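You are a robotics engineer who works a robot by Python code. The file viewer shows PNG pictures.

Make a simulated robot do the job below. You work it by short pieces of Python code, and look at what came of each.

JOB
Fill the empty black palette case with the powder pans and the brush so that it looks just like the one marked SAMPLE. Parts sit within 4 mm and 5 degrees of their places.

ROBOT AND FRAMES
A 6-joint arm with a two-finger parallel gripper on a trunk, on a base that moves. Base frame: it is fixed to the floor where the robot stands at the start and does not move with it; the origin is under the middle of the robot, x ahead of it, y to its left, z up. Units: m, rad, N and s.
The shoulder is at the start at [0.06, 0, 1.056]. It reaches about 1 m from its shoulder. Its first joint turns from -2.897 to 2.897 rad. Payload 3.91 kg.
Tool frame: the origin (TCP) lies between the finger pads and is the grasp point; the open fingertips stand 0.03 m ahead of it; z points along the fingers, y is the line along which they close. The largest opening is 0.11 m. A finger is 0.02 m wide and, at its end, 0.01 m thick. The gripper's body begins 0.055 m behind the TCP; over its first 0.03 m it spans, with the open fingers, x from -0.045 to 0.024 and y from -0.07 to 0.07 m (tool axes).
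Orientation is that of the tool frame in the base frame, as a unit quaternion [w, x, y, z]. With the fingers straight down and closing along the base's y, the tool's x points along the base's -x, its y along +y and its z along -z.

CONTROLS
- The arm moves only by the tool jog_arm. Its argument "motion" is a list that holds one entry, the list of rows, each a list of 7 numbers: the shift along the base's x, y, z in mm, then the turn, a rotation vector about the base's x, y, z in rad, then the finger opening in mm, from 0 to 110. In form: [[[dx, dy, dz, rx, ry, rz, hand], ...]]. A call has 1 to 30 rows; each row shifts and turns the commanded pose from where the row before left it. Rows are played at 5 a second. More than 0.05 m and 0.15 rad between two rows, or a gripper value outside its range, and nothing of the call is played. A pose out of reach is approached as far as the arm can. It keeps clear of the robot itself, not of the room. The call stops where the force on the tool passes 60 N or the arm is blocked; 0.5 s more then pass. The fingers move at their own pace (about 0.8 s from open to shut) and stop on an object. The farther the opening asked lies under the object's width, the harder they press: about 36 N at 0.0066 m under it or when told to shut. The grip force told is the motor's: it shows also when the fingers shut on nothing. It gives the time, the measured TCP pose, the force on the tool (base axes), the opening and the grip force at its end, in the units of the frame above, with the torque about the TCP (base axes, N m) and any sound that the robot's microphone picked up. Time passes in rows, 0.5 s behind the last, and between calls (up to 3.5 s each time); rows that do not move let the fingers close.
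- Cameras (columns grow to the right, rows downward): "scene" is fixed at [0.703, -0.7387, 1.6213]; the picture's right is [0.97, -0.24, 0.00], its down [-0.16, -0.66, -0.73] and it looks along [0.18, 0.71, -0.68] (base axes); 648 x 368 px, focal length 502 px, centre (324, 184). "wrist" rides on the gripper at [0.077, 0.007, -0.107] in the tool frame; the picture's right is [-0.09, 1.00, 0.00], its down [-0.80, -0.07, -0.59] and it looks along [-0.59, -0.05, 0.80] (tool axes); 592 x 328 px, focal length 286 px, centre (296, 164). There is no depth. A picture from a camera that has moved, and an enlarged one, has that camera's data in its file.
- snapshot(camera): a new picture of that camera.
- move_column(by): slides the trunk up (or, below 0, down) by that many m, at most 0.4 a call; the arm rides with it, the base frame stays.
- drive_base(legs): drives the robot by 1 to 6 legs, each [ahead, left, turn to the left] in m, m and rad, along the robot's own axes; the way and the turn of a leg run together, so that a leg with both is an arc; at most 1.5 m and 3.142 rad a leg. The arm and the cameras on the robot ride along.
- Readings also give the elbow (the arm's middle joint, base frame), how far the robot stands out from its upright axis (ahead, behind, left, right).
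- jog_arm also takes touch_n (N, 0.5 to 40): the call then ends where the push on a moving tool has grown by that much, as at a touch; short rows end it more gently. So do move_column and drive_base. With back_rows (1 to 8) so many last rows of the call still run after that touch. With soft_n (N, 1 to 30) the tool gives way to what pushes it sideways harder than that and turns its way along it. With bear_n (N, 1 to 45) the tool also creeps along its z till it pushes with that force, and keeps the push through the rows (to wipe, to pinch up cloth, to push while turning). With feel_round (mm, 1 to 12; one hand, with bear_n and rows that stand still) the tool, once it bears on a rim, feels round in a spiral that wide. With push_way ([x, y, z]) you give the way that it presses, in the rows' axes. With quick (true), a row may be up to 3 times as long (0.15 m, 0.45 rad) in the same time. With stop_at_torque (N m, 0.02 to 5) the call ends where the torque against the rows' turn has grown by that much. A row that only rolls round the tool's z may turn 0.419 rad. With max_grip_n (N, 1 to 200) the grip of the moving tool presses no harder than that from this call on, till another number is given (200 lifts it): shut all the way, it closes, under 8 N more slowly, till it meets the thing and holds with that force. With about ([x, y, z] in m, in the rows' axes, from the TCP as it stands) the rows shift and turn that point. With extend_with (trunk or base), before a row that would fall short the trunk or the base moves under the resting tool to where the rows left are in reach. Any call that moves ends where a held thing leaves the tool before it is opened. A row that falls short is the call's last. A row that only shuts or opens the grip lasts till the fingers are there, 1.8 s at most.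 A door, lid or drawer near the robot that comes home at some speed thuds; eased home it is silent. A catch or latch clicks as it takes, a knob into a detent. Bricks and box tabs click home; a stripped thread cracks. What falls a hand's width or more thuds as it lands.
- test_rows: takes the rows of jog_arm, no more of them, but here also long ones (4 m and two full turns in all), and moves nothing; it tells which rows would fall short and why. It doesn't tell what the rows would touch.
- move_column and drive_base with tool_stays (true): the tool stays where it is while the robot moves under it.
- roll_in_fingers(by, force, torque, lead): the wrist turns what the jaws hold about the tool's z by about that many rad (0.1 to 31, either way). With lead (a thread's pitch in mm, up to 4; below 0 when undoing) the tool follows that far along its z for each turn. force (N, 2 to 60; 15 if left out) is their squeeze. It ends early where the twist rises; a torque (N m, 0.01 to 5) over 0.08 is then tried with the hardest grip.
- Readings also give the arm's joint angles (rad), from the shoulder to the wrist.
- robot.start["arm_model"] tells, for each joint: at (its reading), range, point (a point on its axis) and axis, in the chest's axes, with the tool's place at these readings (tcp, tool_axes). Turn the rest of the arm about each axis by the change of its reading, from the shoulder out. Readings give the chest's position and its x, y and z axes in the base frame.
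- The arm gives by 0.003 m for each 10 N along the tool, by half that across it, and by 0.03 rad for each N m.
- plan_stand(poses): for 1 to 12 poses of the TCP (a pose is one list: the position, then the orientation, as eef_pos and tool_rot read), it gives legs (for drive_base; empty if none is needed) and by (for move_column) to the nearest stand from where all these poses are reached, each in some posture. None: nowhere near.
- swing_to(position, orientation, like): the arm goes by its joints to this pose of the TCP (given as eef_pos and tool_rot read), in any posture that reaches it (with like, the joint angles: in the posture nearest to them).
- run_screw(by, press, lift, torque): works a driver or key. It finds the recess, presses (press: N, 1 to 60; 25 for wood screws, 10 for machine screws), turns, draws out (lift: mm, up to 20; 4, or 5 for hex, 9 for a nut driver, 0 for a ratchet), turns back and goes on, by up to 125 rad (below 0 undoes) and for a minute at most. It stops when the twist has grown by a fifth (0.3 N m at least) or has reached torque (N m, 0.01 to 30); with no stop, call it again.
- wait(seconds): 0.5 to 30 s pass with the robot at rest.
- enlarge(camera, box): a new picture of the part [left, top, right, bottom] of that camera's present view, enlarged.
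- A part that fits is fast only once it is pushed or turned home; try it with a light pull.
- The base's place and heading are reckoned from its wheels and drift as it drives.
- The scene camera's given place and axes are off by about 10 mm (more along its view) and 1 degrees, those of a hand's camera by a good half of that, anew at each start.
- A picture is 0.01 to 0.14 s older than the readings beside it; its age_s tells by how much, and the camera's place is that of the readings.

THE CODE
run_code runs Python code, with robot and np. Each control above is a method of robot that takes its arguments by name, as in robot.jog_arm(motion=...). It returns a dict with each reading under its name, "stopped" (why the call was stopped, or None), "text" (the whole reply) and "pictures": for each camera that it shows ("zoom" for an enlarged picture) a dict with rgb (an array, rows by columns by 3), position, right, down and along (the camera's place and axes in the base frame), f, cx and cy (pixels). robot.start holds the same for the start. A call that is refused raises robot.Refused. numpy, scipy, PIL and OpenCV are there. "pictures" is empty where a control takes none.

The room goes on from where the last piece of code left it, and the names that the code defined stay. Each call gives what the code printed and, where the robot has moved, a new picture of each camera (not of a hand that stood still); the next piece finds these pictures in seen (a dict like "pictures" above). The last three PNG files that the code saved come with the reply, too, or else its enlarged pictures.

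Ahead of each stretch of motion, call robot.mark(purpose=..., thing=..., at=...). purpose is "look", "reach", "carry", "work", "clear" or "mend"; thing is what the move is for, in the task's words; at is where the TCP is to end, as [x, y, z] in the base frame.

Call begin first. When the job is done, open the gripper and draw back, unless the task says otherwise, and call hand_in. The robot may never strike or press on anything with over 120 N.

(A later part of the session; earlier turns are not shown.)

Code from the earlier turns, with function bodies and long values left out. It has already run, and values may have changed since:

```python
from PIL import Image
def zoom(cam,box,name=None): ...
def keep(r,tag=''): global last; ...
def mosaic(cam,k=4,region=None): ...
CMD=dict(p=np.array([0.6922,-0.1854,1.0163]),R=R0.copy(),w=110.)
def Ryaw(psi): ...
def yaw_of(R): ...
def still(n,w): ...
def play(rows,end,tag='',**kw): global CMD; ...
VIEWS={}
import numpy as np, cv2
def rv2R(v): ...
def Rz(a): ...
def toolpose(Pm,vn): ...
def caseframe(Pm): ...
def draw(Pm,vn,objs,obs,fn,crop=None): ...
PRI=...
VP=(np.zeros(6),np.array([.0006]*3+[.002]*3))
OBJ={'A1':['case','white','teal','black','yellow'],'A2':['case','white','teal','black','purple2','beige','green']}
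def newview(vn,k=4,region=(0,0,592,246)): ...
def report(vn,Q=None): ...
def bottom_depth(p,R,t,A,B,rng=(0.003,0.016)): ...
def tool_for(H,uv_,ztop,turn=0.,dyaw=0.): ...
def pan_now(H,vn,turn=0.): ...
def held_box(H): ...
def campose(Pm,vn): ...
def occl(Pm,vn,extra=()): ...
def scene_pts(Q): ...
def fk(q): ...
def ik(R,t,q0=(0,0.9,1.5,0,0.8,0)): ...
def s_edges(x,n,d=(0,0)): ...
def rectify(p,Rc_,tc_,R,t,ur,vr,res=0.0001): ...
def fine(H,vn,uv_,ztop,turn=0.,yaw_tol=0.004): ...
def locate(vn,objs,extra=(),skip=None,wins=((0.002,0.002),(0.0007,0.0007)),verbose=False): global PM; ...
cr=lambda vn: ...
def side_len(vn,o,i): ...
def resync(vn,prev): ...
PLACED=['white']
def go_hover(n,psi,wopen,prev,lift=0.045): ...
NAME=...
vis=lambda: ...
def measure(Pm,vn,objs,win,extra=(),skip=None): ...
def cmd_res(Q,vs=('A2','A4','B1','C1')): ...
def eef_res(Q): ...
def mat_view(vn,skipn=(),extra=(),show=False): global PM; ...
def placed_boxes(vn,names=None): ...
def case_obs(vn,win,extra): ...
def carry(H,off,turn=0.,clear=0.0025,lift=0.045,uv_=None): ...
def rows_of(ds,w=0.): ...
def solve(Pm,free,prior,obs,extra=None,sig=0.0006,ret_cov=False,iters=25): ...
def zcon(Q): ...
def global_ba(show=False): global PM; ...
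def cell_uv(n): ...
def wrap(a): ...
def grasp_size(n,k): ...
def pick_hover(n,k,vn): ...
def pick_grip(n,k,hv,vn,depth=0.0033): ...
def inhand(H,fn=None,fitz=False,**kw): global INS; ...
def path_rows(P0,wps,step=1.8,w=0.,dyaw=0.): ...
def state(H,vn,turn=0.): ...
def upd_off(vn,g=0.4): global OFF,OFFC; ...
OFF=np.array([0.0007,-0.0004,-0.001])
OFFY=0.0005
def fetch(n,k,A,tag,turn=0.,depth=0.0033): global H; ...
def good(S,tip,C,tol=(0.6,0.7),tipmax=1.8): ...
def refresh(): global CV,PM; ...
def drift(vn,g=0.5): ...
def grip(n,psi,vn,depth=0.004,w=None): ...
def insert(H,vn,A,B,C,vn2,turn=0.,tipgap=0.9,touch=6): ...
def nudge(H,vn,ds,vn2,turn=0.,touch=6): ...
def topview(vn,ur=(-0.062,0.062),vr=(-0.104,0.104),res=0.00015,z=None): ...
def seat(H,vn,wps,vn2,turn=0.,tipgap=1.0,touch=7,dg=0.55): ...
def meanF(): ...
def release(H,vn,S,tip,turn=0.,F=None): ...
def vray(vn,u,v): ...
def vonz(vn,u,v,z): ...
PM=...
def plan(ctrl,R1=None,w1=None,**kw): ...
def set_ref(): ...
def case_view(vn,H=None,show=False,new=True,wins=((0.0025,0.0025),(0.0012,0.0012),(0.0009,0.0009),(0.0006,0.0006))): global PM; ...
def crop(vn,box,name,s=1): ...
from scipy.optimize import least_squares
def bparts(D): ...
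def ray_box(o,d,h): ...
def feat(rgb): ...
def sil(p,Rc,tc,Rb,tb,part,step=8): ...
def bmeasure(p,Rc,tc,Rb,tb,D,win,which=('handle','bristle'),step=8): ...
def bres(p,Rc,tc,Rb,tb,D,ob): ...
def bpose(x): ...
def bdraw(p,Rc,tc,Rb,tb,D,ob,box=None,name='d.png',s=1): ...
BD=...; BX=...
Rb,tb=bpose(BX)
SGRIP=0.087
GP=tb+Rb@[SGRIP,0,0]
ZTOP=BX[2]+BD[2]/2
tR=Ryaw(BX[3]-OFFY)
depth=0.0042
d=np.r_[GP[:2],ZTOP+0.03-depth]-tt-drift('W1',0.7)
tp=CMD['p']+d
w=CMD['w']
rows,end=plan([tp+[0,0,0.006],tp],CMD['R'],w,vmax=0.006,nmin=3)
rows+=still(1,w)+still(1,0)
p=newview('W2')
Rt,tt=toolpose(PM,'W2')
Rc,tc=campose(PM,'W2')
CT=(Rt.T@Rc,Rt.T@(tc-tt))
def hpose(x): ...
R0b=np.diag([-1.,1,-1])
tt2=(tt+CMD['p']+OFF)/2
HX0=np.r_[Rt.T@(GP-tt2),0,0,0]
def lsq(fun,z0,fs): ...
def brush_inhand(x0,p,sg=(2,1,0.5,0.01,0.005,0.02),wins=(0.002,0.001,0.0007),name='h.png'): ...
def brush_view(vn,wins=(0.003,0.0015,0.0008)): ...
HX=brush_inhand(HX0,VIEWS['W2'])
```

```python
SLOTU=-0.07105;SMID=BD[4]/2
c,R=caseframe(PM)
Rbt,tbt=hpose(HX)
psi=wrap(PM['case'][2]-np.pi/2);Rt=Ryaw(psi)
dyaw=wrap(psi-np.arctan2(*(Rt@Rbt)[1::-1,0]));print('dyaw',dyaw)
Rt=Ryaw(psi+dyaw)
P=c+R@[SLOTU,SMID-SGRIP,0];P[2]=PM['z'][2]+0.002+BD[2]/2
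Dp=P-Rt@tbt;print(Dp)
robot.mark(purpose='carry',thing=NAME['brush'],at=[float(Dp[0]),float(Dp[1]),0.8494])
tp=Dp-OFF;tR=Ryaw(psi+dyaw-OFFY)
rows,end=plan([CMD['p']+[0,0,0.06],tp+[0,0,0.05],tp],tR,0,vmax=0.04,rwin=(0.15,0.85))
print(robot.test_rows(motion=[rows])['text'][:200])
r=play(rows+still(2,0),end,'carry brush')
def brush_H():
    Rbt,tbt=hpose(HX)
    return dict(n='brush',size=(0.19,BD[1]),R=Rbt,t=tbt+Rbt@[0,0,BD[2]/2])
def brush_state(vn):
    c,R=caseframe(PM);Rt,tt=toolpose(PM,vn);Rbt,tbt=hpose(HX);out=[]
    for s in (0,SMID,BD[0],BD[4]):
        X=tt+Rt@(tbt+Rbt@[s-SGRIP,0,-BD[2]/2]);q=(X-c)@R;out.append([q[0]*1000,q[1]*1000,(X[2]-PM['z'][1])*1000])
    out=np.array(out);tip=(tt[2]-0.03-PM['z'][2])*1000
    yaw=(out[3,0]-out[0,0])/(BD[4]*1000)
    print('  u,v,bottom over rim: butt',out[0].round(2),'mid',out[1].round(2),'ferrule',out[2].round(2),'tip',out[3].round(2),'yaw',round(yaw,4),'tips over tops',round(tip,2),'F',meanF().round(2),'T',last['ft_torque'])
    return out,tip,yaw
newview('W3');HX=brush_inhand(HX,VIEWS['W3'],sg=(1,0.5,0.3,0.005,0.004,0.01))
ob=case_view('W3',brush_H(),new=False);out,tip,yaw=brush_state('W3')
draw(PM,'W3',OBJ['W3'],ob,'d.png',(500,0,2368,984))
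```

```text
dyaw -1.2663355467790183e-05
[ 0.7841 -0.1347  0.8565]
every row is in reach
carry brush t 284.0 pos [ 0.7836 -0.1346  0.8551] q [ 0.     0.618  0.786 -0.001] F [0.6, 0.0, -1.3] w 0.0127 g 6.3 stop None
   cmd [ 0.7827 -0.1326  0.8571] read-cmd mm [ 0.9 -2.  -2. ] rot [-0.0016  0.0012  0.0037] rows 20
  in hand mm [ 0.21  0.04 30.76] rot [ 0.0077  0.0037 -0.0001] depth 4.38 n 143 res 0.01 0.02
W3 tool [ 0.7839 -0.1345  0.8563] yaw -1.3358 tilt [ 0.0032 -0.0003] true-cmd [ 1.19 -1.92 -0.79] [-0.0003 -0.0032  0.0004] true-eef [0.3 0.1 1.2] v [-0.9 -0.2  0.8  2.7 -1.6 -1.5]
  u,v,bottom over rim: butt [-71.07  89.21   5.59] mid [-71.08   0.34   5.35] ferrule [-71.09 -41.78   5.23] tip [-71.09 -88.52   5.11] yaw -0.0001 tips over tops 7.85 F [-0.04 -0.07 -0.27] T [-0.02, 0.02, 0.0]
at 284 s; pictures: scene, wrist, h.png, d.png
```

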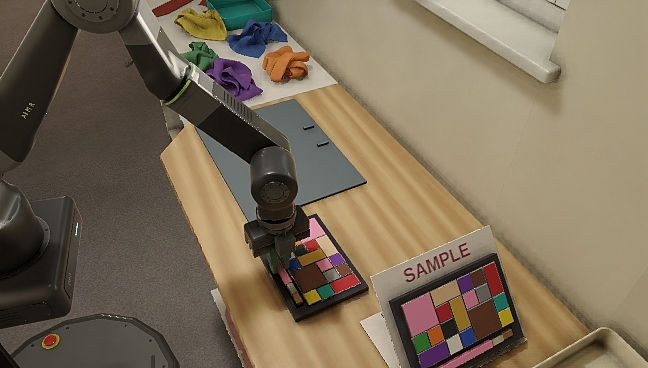

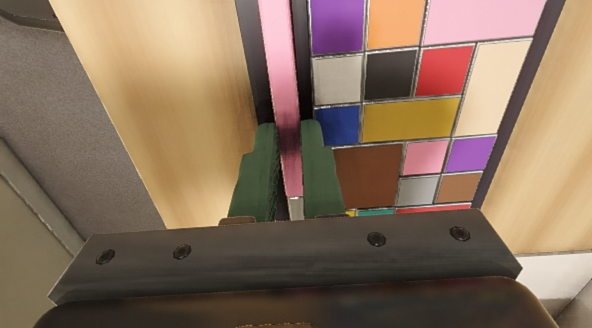

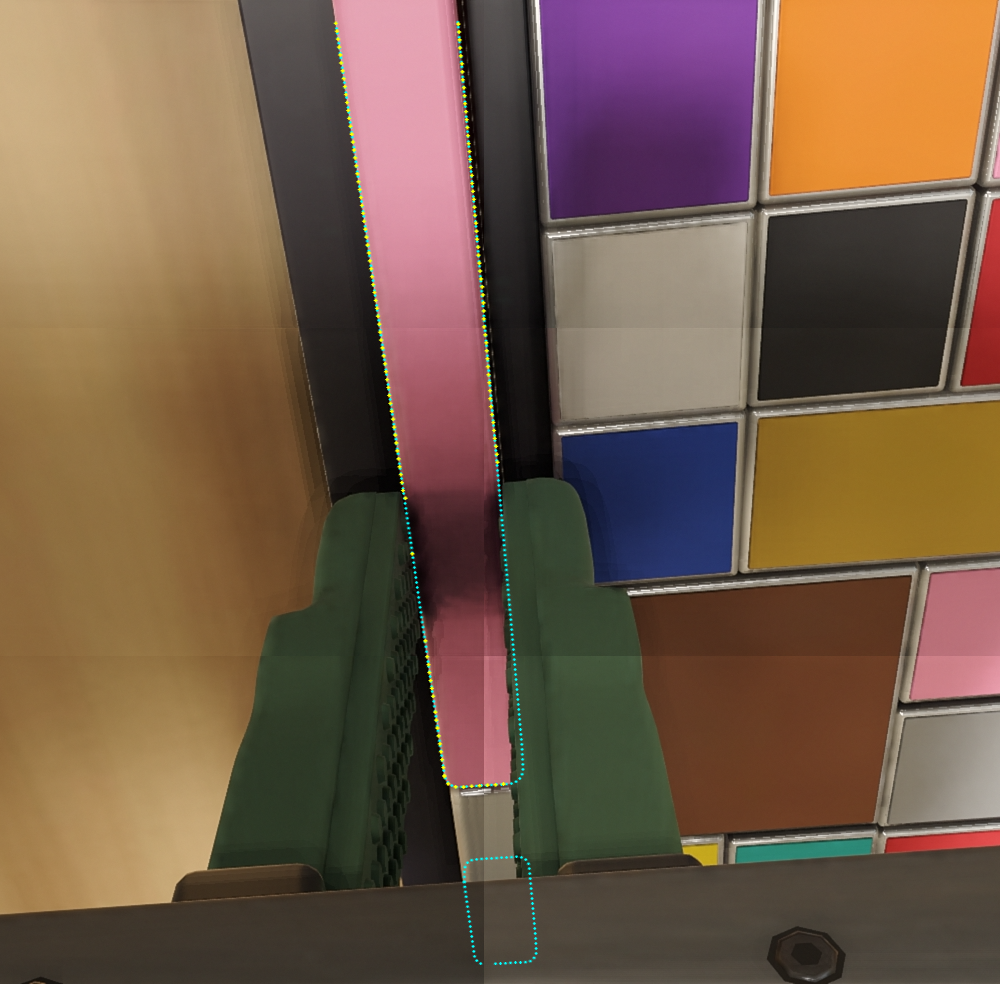

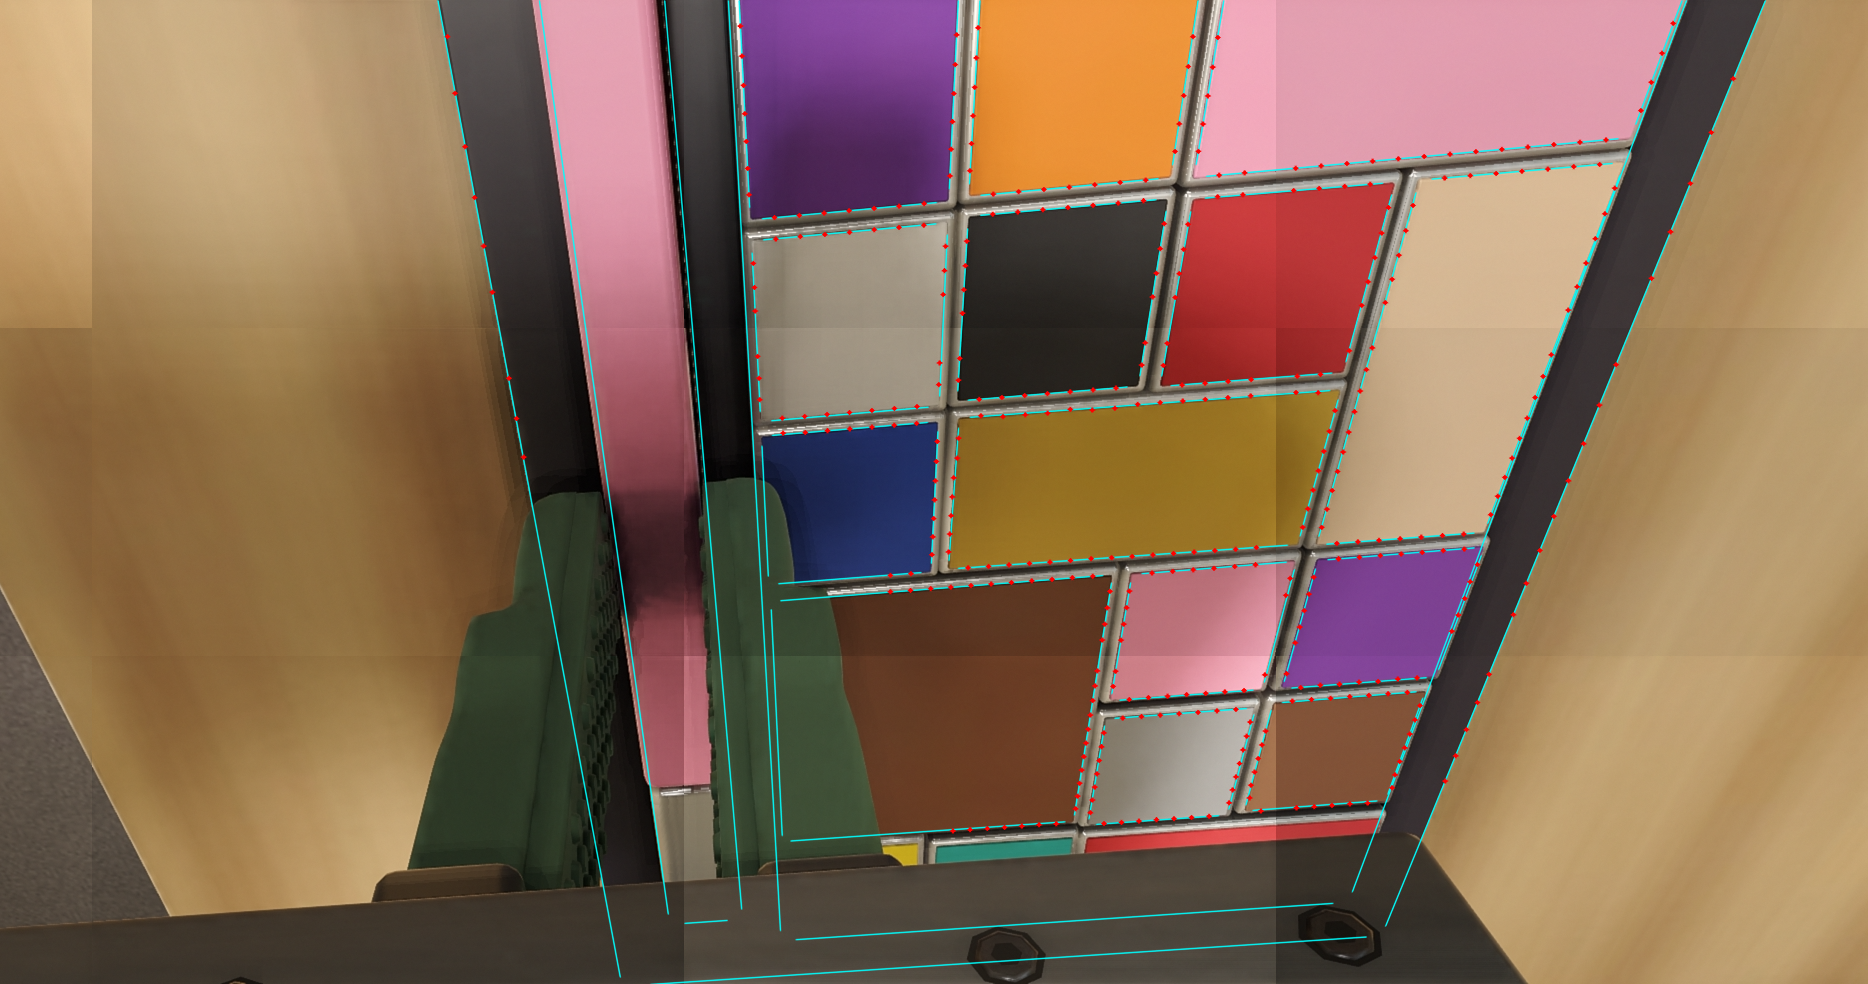

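```python
def bstep(ds,vn,touch=5):
    global HX
    rows,end=rows_of(list(ds)+[(0,0,0)]*2);r=play(rows,end,'lower brush',touch_n=touch)
    newview(vn);HX=brush_inhand(HX,VIEWS[vn],sg=(1,0.5,0.3,0.005,0.004,0.01))
    ob=case_view(vn,brush_H(),new=False);return brush_state(vn)
dr=caseframe(PM)[1].T@drift('W3',0.4)*1000;print(dr)
du=-71.05-out[1,0]-dr[0];dv=-out[1,1]-dr[1]
out,tip,yaw=bstep([(du,dv,-1.6),(0,0,-1.6),(0,0,-1.1)],'W4')
```

```text
[ 0.0634 -0.0823  0.0517]
lower brush t 285.2 pos [ 0.7834 -0.135   0.8518] q [ 0.     0.618  0.786 -0.001] F [-0.9, 0.1, -0.2] w 0.0127 g 6.5 stop None
   cmd [ 0.7827 -0.1328  0.8528] read-cmd mm [ 0.7 -2.2 -1. ] rot [-0.0016  0.0012  0.0037] rows 5
  in hand mm [ 0.22  0.04 30.74] rot [ 0.008   0.0041 -0.    ] depth 4.4 n 141 res 0.0 0.02
W4 tool [ 0.7832 -0.1343  0.8521] yaw -1.3371 tilt [ 0.0019 -0.0019] true-cmd [ 0.47 -1.44 -0.76] [-0.0019 -0.0019 -0.0008] true-eef [-0.2  0.7  0.3] v [-0.5 -1.6  0.  -1.9 -1.  -1.5]
  u,v,bottom over rim: butt [-71.64  89.55   1.26] mid [-71.76   0.69   1.1 ] ferrule [-71.82 -41.44   1.03] tip [-71.88 -88.18   0.94] yaw -0.0014 tips over tops 3.58 F [-0.06  0.17 -0.17] T [-0.02, 0.01, -0.01]
at 285 s; pictures: scene, wrist, h.png
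```

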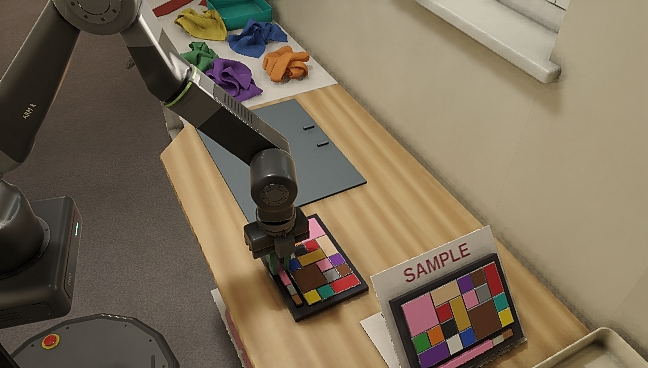

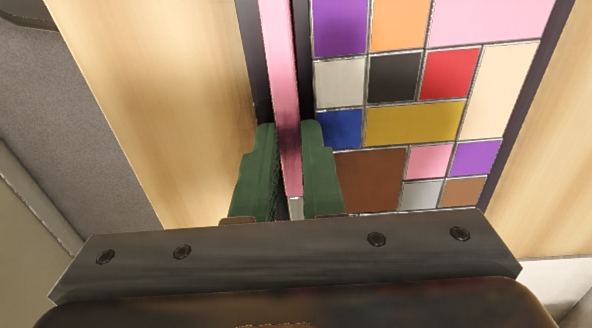

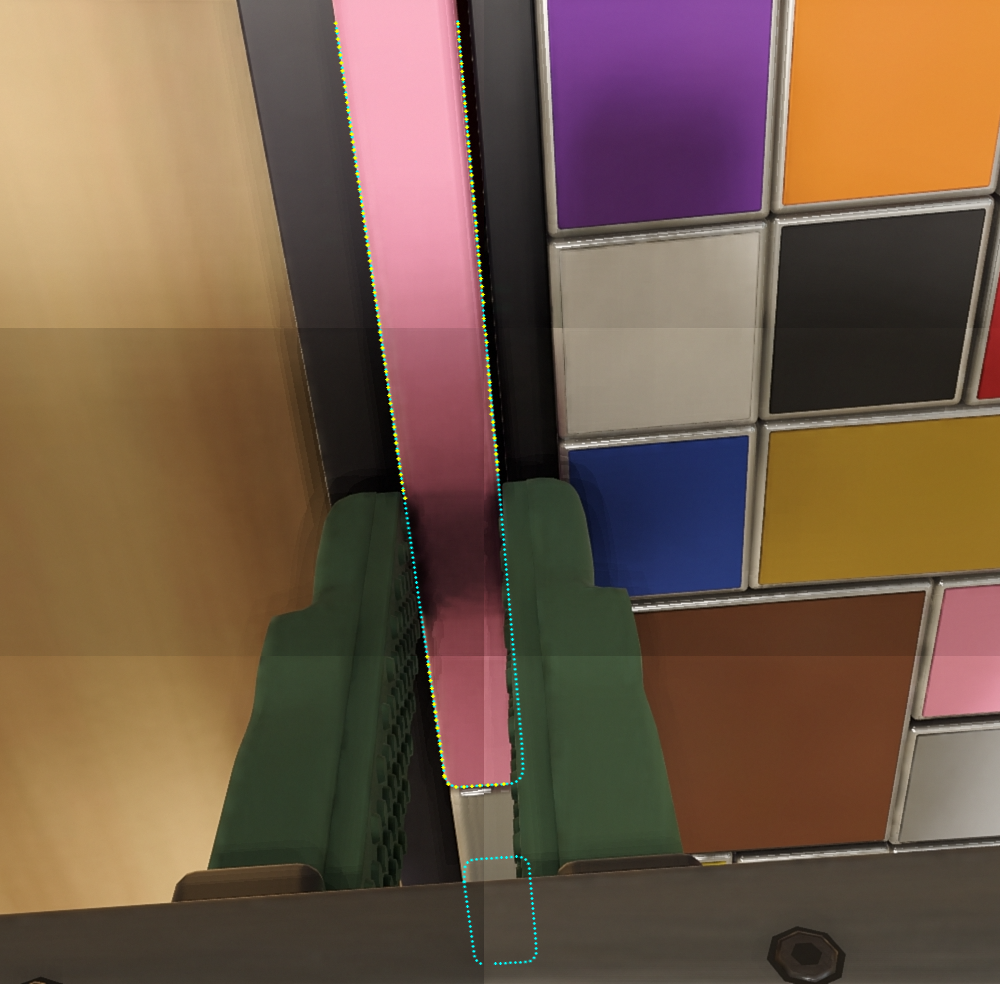

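```python
dr=caseframe(PM)[1].T@drift('W4',0.25)*1000;print(dr)
du=-71.05-out[1,0]-dr[0];dv=-out[1,1]-dr[1]
out,tip,yaw=bstep([(du,dv,-0.4),(0,0,-1.1),(0,0,-1.15)],'W5')
```

```text
[ 0.1857 -0.2093  0.0247]
lower brush t 286.4 pos [ 0.7843 -0.1352  0.8496] q [ 0.     0.618  0.786 -0.001] F [0.2, 0.2, -0.6] w 0.0127 g 6.3 stop None
   cmd [ 0.7834 -0.1332  0.8502] read-cmd mm [ 0.9 -2.  -0.6] rot [-0.0016  0.0012  0.0037] rows 5
  in hand mm [ 0.22  0.01 30.74] rot [ 0.0078  0.004  -0.    ] depth 4.4 n 143 res -0.0 0.02
('W5', '@brown1') {0: (0.02, 6), 1: (0.46, 3), 2: (-0.01, 7)}
W5 tool [ 0.7839 -0.1348  0.8494] yaw -1.3369 tilt [ 0.0033 -0.0014] true-cmd [ 0.59 -1.64 -0.78] [-0.0014 -0.0033 -0.0007] true-eef [-0.4  0.4 -0.2] v [-1.3 -1.   0.1  0.4 -0.4 -2.1]
  u,v,bottom over rim: butt [-71.04  88.86  -1.41] mid [-71.14  -0.    -1.57] ferrule [-71.19 -42.13  -1.65] tip [-71.24 -88.87  -1.74] yaw -0.0012 tips over tops 0.91 F [ 0.17 -0.3   0.14] T [0.0, 0.0, -0.01]
at 286 s; pictures: scene, wrist, h.png
```

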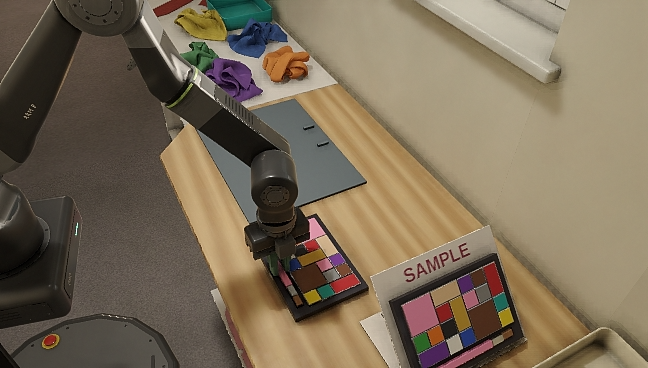

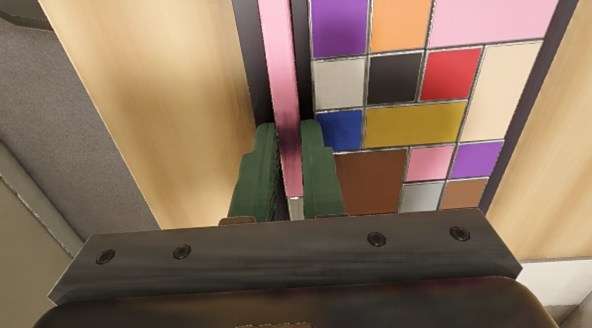

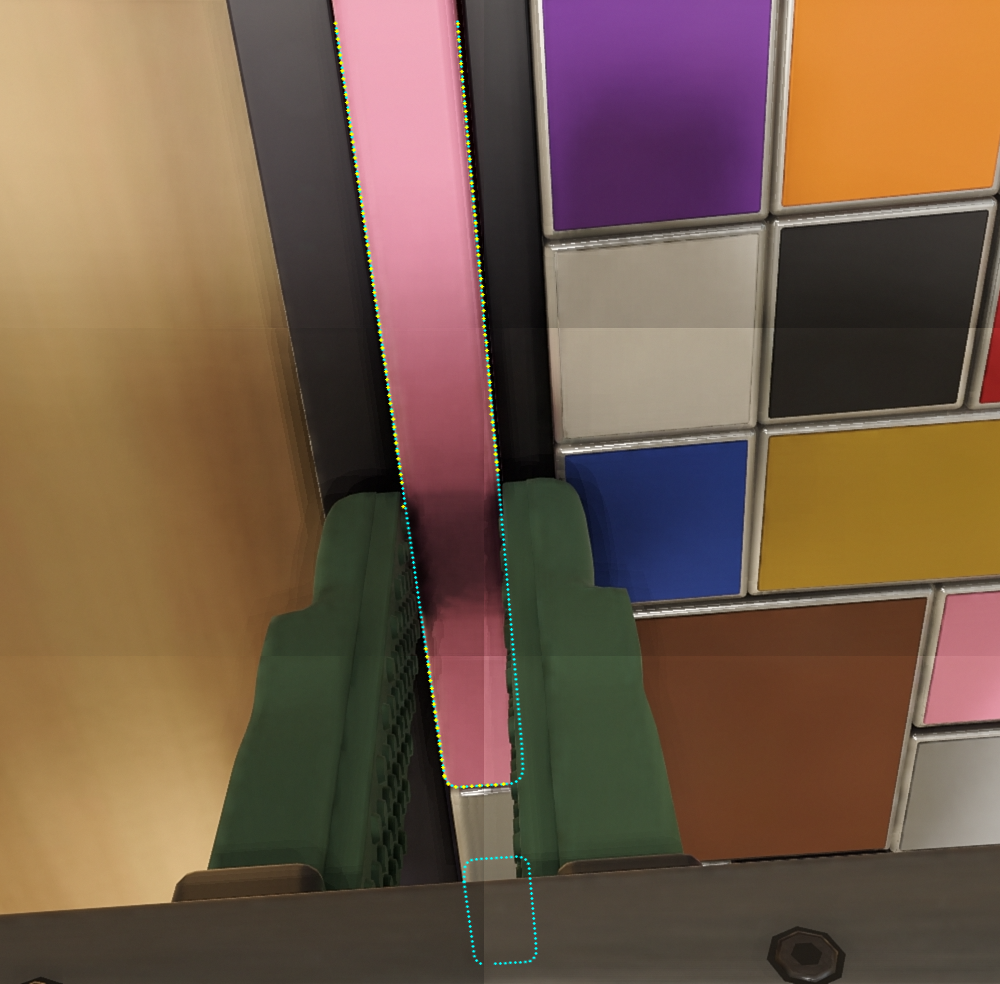

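```python
robot.mark(purpose='clear',thing=NAME['brush'],at=[float(v) for v in CMD['p']])
w=18.5
r=play(still(3,w),dict(CMD,w=w),'release brush')
newview('W6');ob=case_view('W6',brush_H(),new=False)
c,R=caseframe(PM)
def bworld(x):
    """x: u, v of the middle, axis height, yaw, pitch"""
    Rb=R@Rz(-np.pi/2+x[3])@rv2R(np.array([0,x[4],0.]));P=c+R@[x[0],x[1],0];P[2]=x[2]
    return Rb,P-Rb@[SMID,0,0]
def brush_fit(views,x0,sg=(3,5,3,0.02,0.02),wins=(0.003,0.0015,0.0008),mask=None):
    x=x0.copy();sg=np.array(sg)*[1e-3,1e-3,1e-3,1,1]
    for win in wins:
        obs={vn:bmeasure(VIEWS[vn],*campose(PM,vn),*bworld(x),BD,win) for vn in views}
        if mask:obs={vn:{k:v[mask(vn,k,v)] for k,v in o.items()} for vn,o in obs.items()}
        fun=lambda z:np.r_[np.concatenate([bres(VIEWS[vn],*campose(PM,vn),*bworld(x0+z*1e-3),BD,obs[vn]) for vn in views])*1000/0.5,z*1e-3/sg*0.5]
        x=x0+lsq(fun,(x-x0)*1e3,max(0.6,win*500))*1e-3
    print('brush u,v',(x[:2]*1000).round(2),'bottom over rim',round((x[2]-BD[2]/2-PM['z'][1])*1000,2),'yaw,pitch',x[3:].round(4))
    return x,obs
x,obs=brush_fit(['W6'],np.array([-0.071,0,0.8145,0,0]),mask=lambda vn,k,xy:~((xy[:,0]>1180)&(xy[:,1]>470)&(xy[:,1]<760))&(k=='handle'))
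bdraw(VIEWS['W6'],*campose(PM,'W6'),*bworld(x),BD,obs['W6'],(700,0,1700,984),'h.png')
```

```text
release brush t 287.6 pos [ 0.7846 -0.1359  0.8476] q [-0.001  0.618  0.786 -0.001] F [0.9, -0.4, 0.0] w 0.0186 g 0.0 stop None
   cmd [ 0.7834 -0.1332  0.8502] read-cmd mm [ 1.2 -2.7 -2.6] rot [-0.0003  0.0028  0.0037] rows 3
W6 tool [ 0.784  -0.1347  0.8489] yaw -1.3369 tilt [-0.0004 -0.002 ] true-cmd [ 0.61 -1.57 -1.27] [-0.002   0.0004 -0.0006] true-eef [-0.6  1.2  1.3] v [-0.5 -1.5 -0.  -1.8 -0.2 -2.2]
brush u,v [-71.29  -0.01] bottom over rim -5.61 yaw,pitch [ 0.0005 -0.0058]
at 288 s; pictures: scene, wrist, h.png
```

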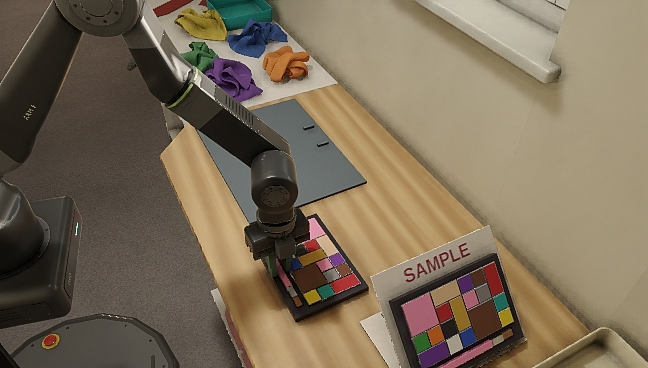

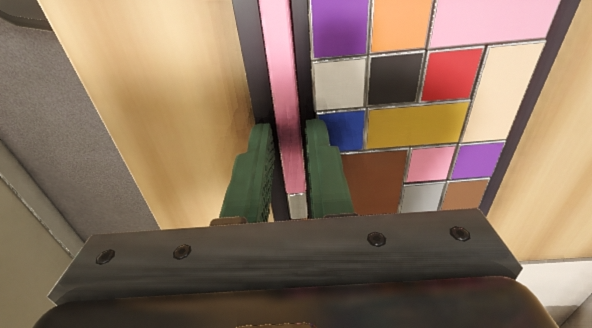

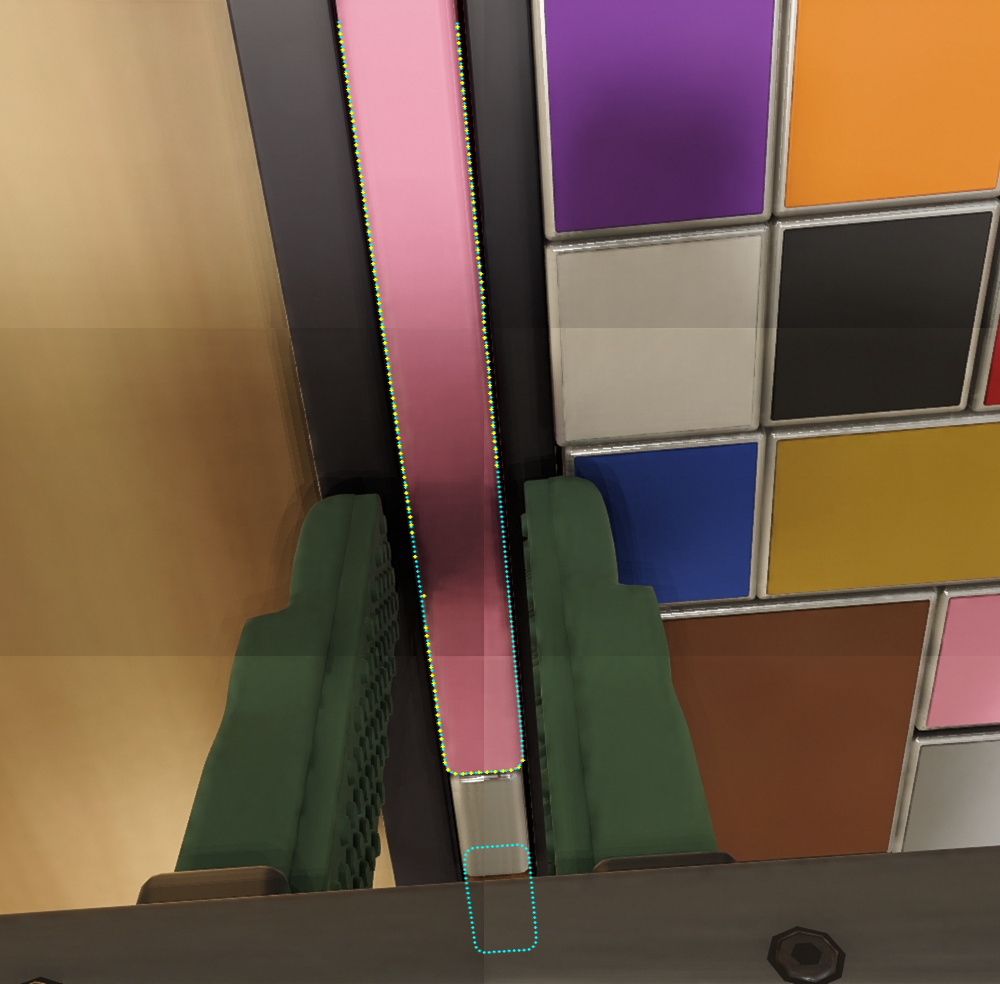

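```python
for m in PLACED:PRI['@'+m]=(PM['@'+m].copy(),np.array([.001,.001,.03]))
ob=case_view('W6',brush_H(),new=False,wins=((0.0015,0.0015),(0.001,0.001),(0.001,0.001),(0.0007,0.0007)))
print({m:tuple(float(v) for v in (PM['@'+m]*1000).round(1)) for m in PLACED})
print(meanF(),last['text'][:250])
a=topview('W5',ur=(-0.085,0.062),vr=(-0.05,0.06),res=0.00016);b=topview('W6',ur=(-0.085,0.062),vr=(-0.05,0.06),res=0.00016)
Image.fromarray(np.hstack([a,b])).save('a.png')
```

```text
W6 tool [ 0.784  -0.1345  0.849 ] yaw -1.3366 tilt [-0.0011 -0.0021] true-cmd [ 0.61 -1.34 -1.21] [-0.0021  0.0011 -0.0003] true-eef [-0.6  1.4  1.4] v [-0.5 -1.3  0.  -1.9  0.5 -1.9]
{'white': (-42.7, 29.2, 2.2), 'blue': (-41.6, 1.7, -2.7), 'purple2': (-42.6, 70.8, 0.0), 'green': (-15.1, 84.6, 3.1), 'orange': (-15.1, 57.2, 0.6), 'black': (-15.0, 29.7, -3.8), 'red1': (13.1, 29.3, -2.4), 'pink4': (26.9, 70.9, -1.4), 'gold': (0.0, 1.6, -0.5), 'beige': (41.7, 15.1, -0.5), 'brown4': (-28.5, -40.4, -1.0), 'pink1': (13.3, -26.7, 4.9), 'gray': (13.2, -55.7, 1.1), 'purple1': (41.8, -26.8, -0.2), 'brown1': (41.2, -54.7, 11.3), 'yellow': (-42.5, -82.6, 0.3), 'teal': (-14.2, -83.8, -2.5), 'red2': (27.4, -84.3, -2.8)}
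[-0.0105  0.0848 -0.1   ] time: 287.6
eef_pos: [0.7846, -0.1359, 0.8476]
tool_rot: [-0.001, 0.618, 0.786, -0.001]
ft_force: [0.9, -0.4, 0.0]
mean force: [-0.03, 0.08, -0.1]
ft_torque: [-0.01, 0.0, 0.01]
grip_width: 0.0186
gripper_force: 0.0
joint angles: [0.136, 0.92, 0.0, 1.
at 288 s; pictures: a.png
```

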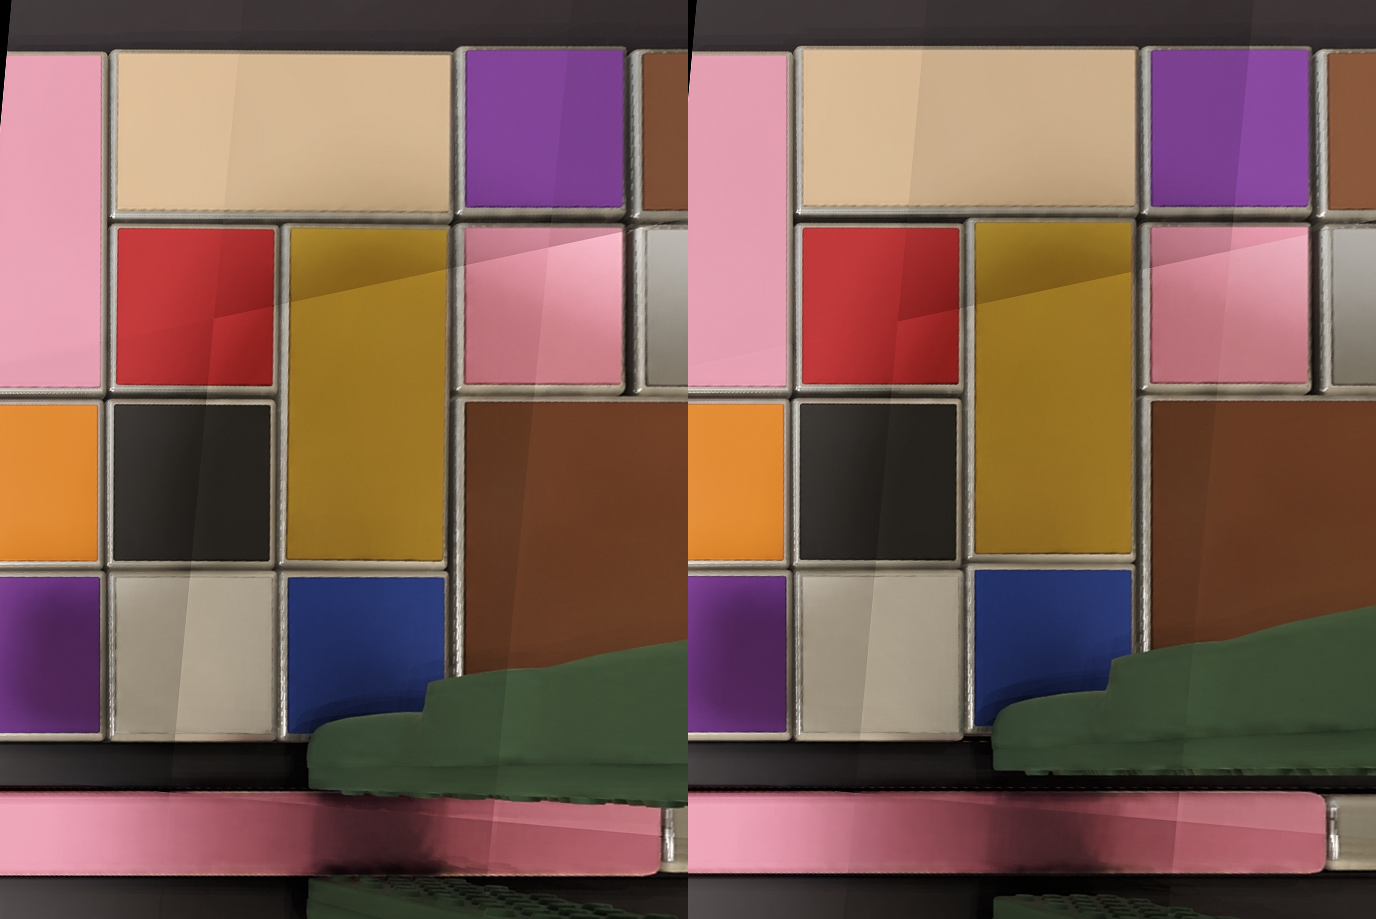

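```python
tp=np.array([0.705,-0.165,1.0])
robot.mark(purpose='clear',thing='palette case',at=[float(v) for v in tp])
rows,end=plan([CMD['p']+[0,0,0.07],CMD['p']+[-0.01,-0.004,0.12],tp],CMD['R'],70,vmax=0.035,wwin=(0.35,0.95))
print(robot.test_rows(motion=[rows])['text'][:200])
r=play(rows+still(2,70),end,'draw back')
zoom('scene',[236,200,236+216,200+123],'sz')
newview('X1')
for m in PLACED:PRI['@'+m]=(PM['@'+m].copy(),np.array([.001,.001,.03]))
ob=case_view('X1',None,new=False)
Image.fromarray(topview('X1',ur=(-0.1,0.075),vr=(-0.12,0.12),res=0.0002)).save('top.png')
```

```text
every row is in reach
draw back t 289.7 pos [ 0.7051 -0.1669  0.9986] q [-0.002  0.618  0.786 -0.001] F [0.2, -0.5, 0.7] w 0.0697 g 0.0 stop None
   cmd [ 0.705 -0.165  1.   ] read-cmd mm [ 0.1 -1.9 -1.4] rot [0.0009 0.0044 0.0037] rows 10
X1 tool [ 0.7062 -0.1665  0.9994] yaw -1.3361 tilt [-0.0037  0.003 ] true-cmd [ 1.17 -1.45 -0.61] [0.003  0.0037 0.0002] true-eef [1.1 0.4 0.8] v [ 0.1 -0.1 -0.3 -0.7  2.5 -2.4]
at 290 s; pictures: scene, wrist, sz.png, top.png
```

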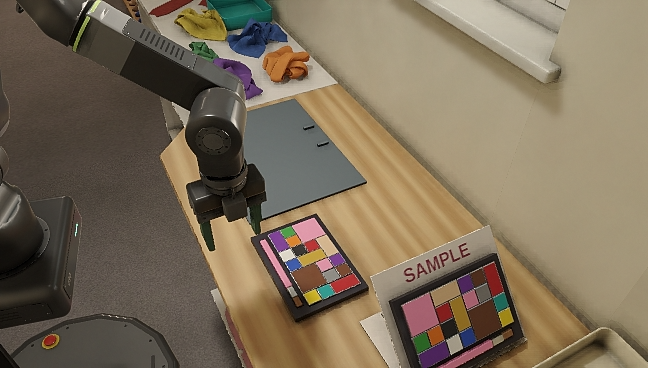

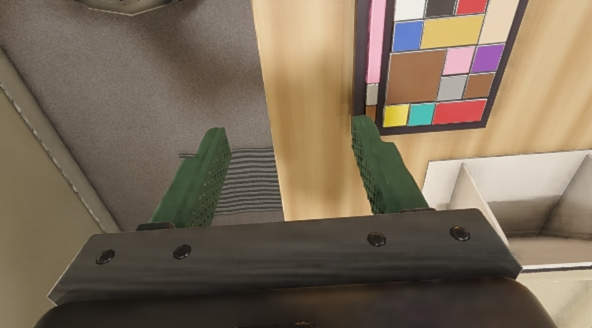

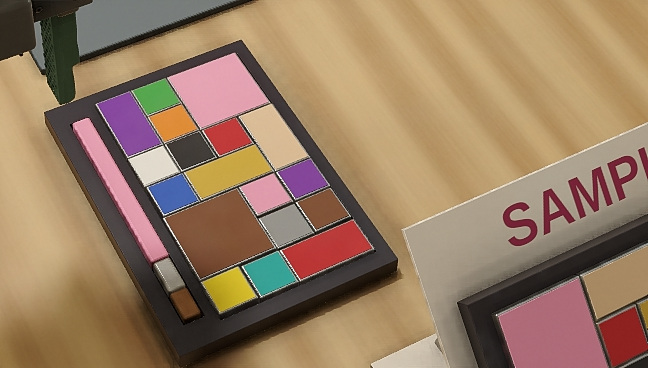

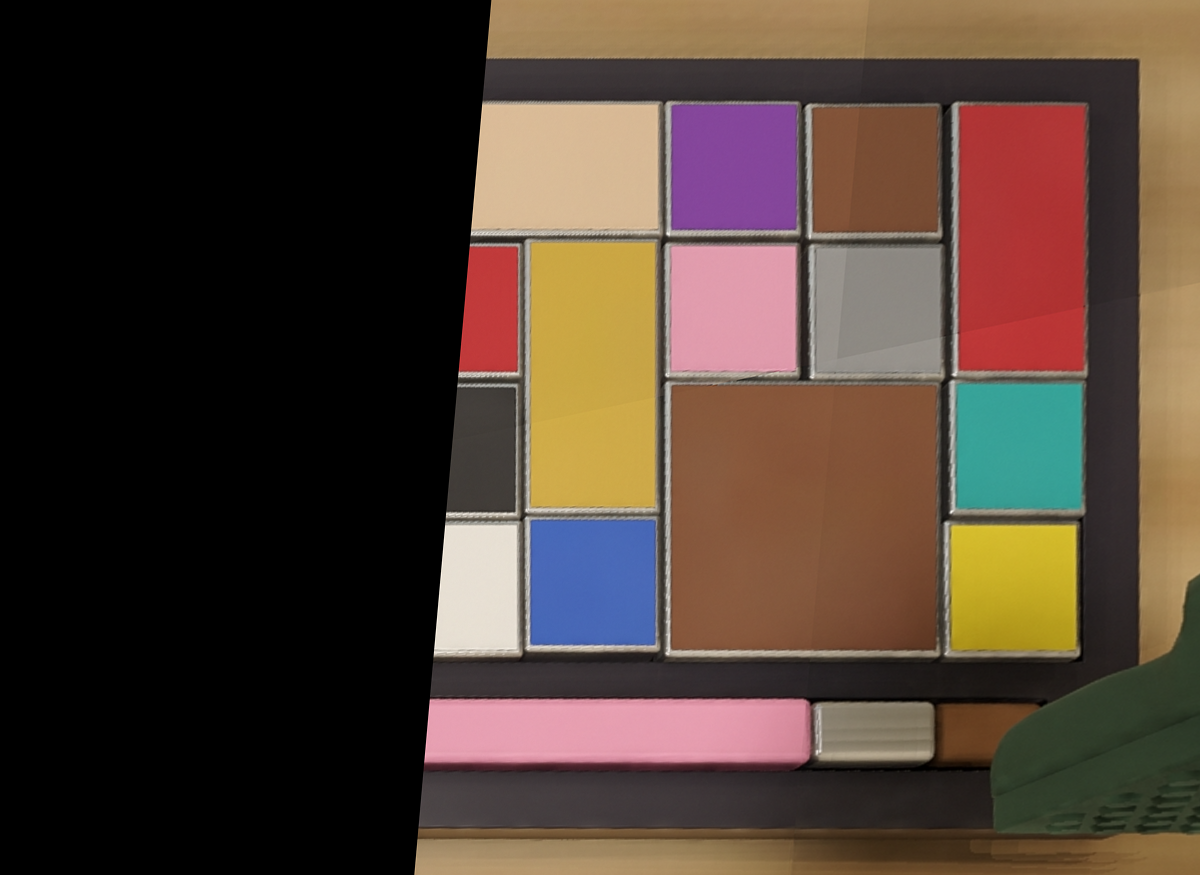

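```python
for m in PLACED:
    d=(PM['@'+m][:2]-cell_uv(m))*1000;print(m,'off mm',d.round(1),round(float(np.hypot(*d)),1),'deg',round(np.degrees(PM['@'+m][2]),1))
p=mosaic('scene',6,[240,200,560,368])
Rs,ts=campose(PM,'c1');c,R=caseframe(PM);c=c.copy();c[2]=PM['z'][2]
a=rectify(p,Rs,ts,R,c,(-0.1,0.075),(-0.12,0.12),0.0003)
# the sample, by the corners of its pan field in the stored zoom
ps=VIEWS['sample'];src=np.array([[191,211],[421,103],[470,251],[280,235]],float)
cor=np.array([[191,211],[421,103],[470,251],[233,334]],float)
full=(cor-[ps['cx'],ps['cy']])/ps['f']*p['f']+[p['cx'],p['cy']]
f=lambda u,v:[(0.12-v)/0.0003,(0.075-u)/0.0003]
dst=np.array([f(.056,.098),f(.056,-.098),f(-.056,-.098),f(-.028,.098)])
M=cv2.getPerspectiveTransform(full.astype(np.float32),dst.astype(np.float32))
b=cv2.warpPerspective(p['rgb'],M,(a.shape[1],a.shape[0]),flags=cv2.INTER_CUBIC)
Image.fromarray(np.hstack([a,b])).save('cmp.png')
```

```text
white off mm [-0.3  1.2] 1.2 deg 0.0
blue off mm [0.6 1.6] 1.7 deg 0.1
purple2 off mm [-0.6  0.8] 1.0 deg 0.0
green off mm [-1.1  0.6] 1.3 deg 0.2
orange off mm [-1.1  1.2] 1.6 deg 0.0
black off mm [-0.8  1.5] 1.7 deg -0.2
red1 off mm [-0.7  1. ] 1.3 deg -0.1
pink4 off mm [-1.1  0.9] 1.4 deg -0.1
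gold off mm [0.1 1.6] 1.6 deg 0.0
beige off mm [-0.2  1. ] 1.0 deg -0.1
brown4 off mm [-0.4  1.5] 1.6 deg -0.0
pink1 off mm [-0.6  1.3] 1.5 deg -0.2
gray off mm [-0.9  0.3] 0.9 deg 0.5
purple1 off mm [-0.4  1.4] 1.5 deg 0.1
brown1 off mm [-0.8  1.2] 1.4 deg 0.5
yellow off mm [-0.4  1.3] 1.4 deg -0.0
teal off mm [-0.2  0.2] 0.3 deg -0.2
red2 off mm [-0.6 -0.2] 0.6 deg -0.2
tile mismatch [(0.0, 0.0, 0.0, np.float64(0.0)), (0.0, 0.0, 0.0, np.float64(0.0)), (0.0, 0.0, 0.0, np.float64(0.0)), (-0.19999999999998863, 0.5000000000000228, -3.300000000000182, np.float64(0.0)), (0.5, 0.5000000000000228, -3.300000000000182, np.float64(0.0)), (1.2000000000000455, 0.5000000000000228, -3.300000000000182, np.float64(0.0)), (0.0, -0.1, 0.0, np.float64(0.0)), (0.0, -0.1, 0.0, np.float64(0.0)), (0.0, -0.1, 0.0, np.float64(0.0))]
at 290 s; pictures: cmp.png
```

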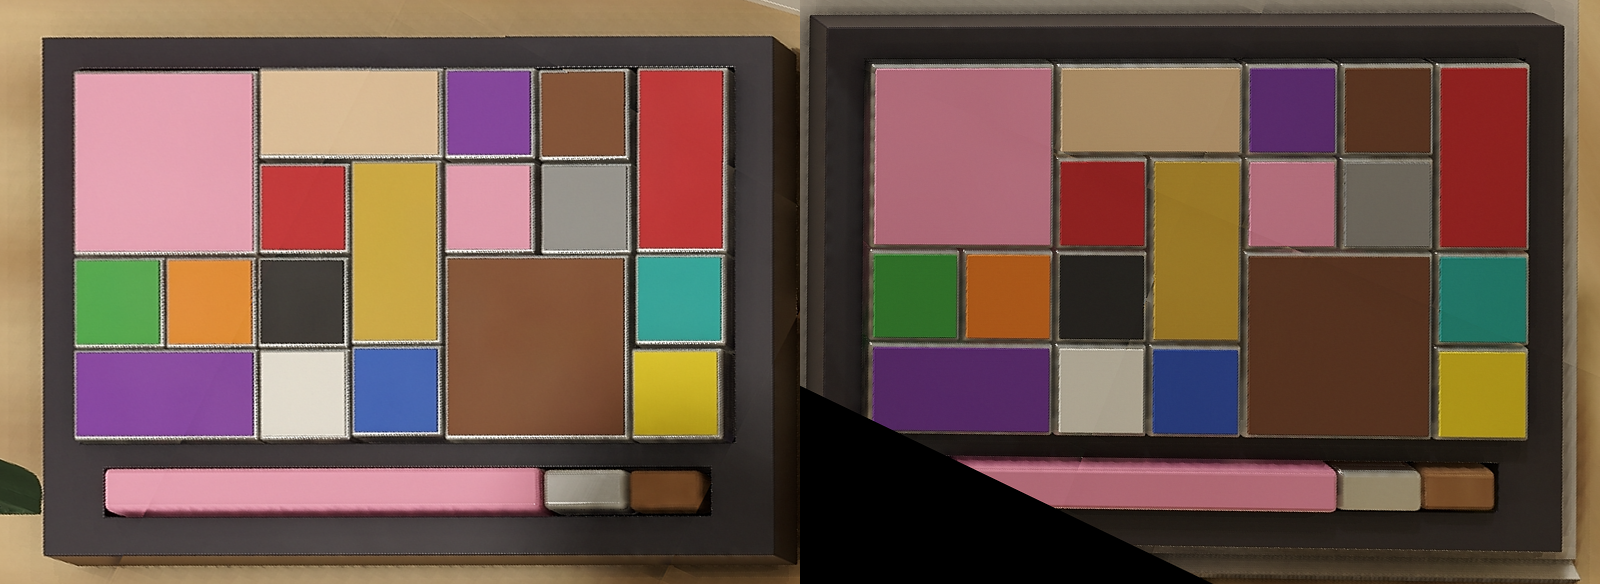

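Request:
hand_in()

```text
Handed in.
```

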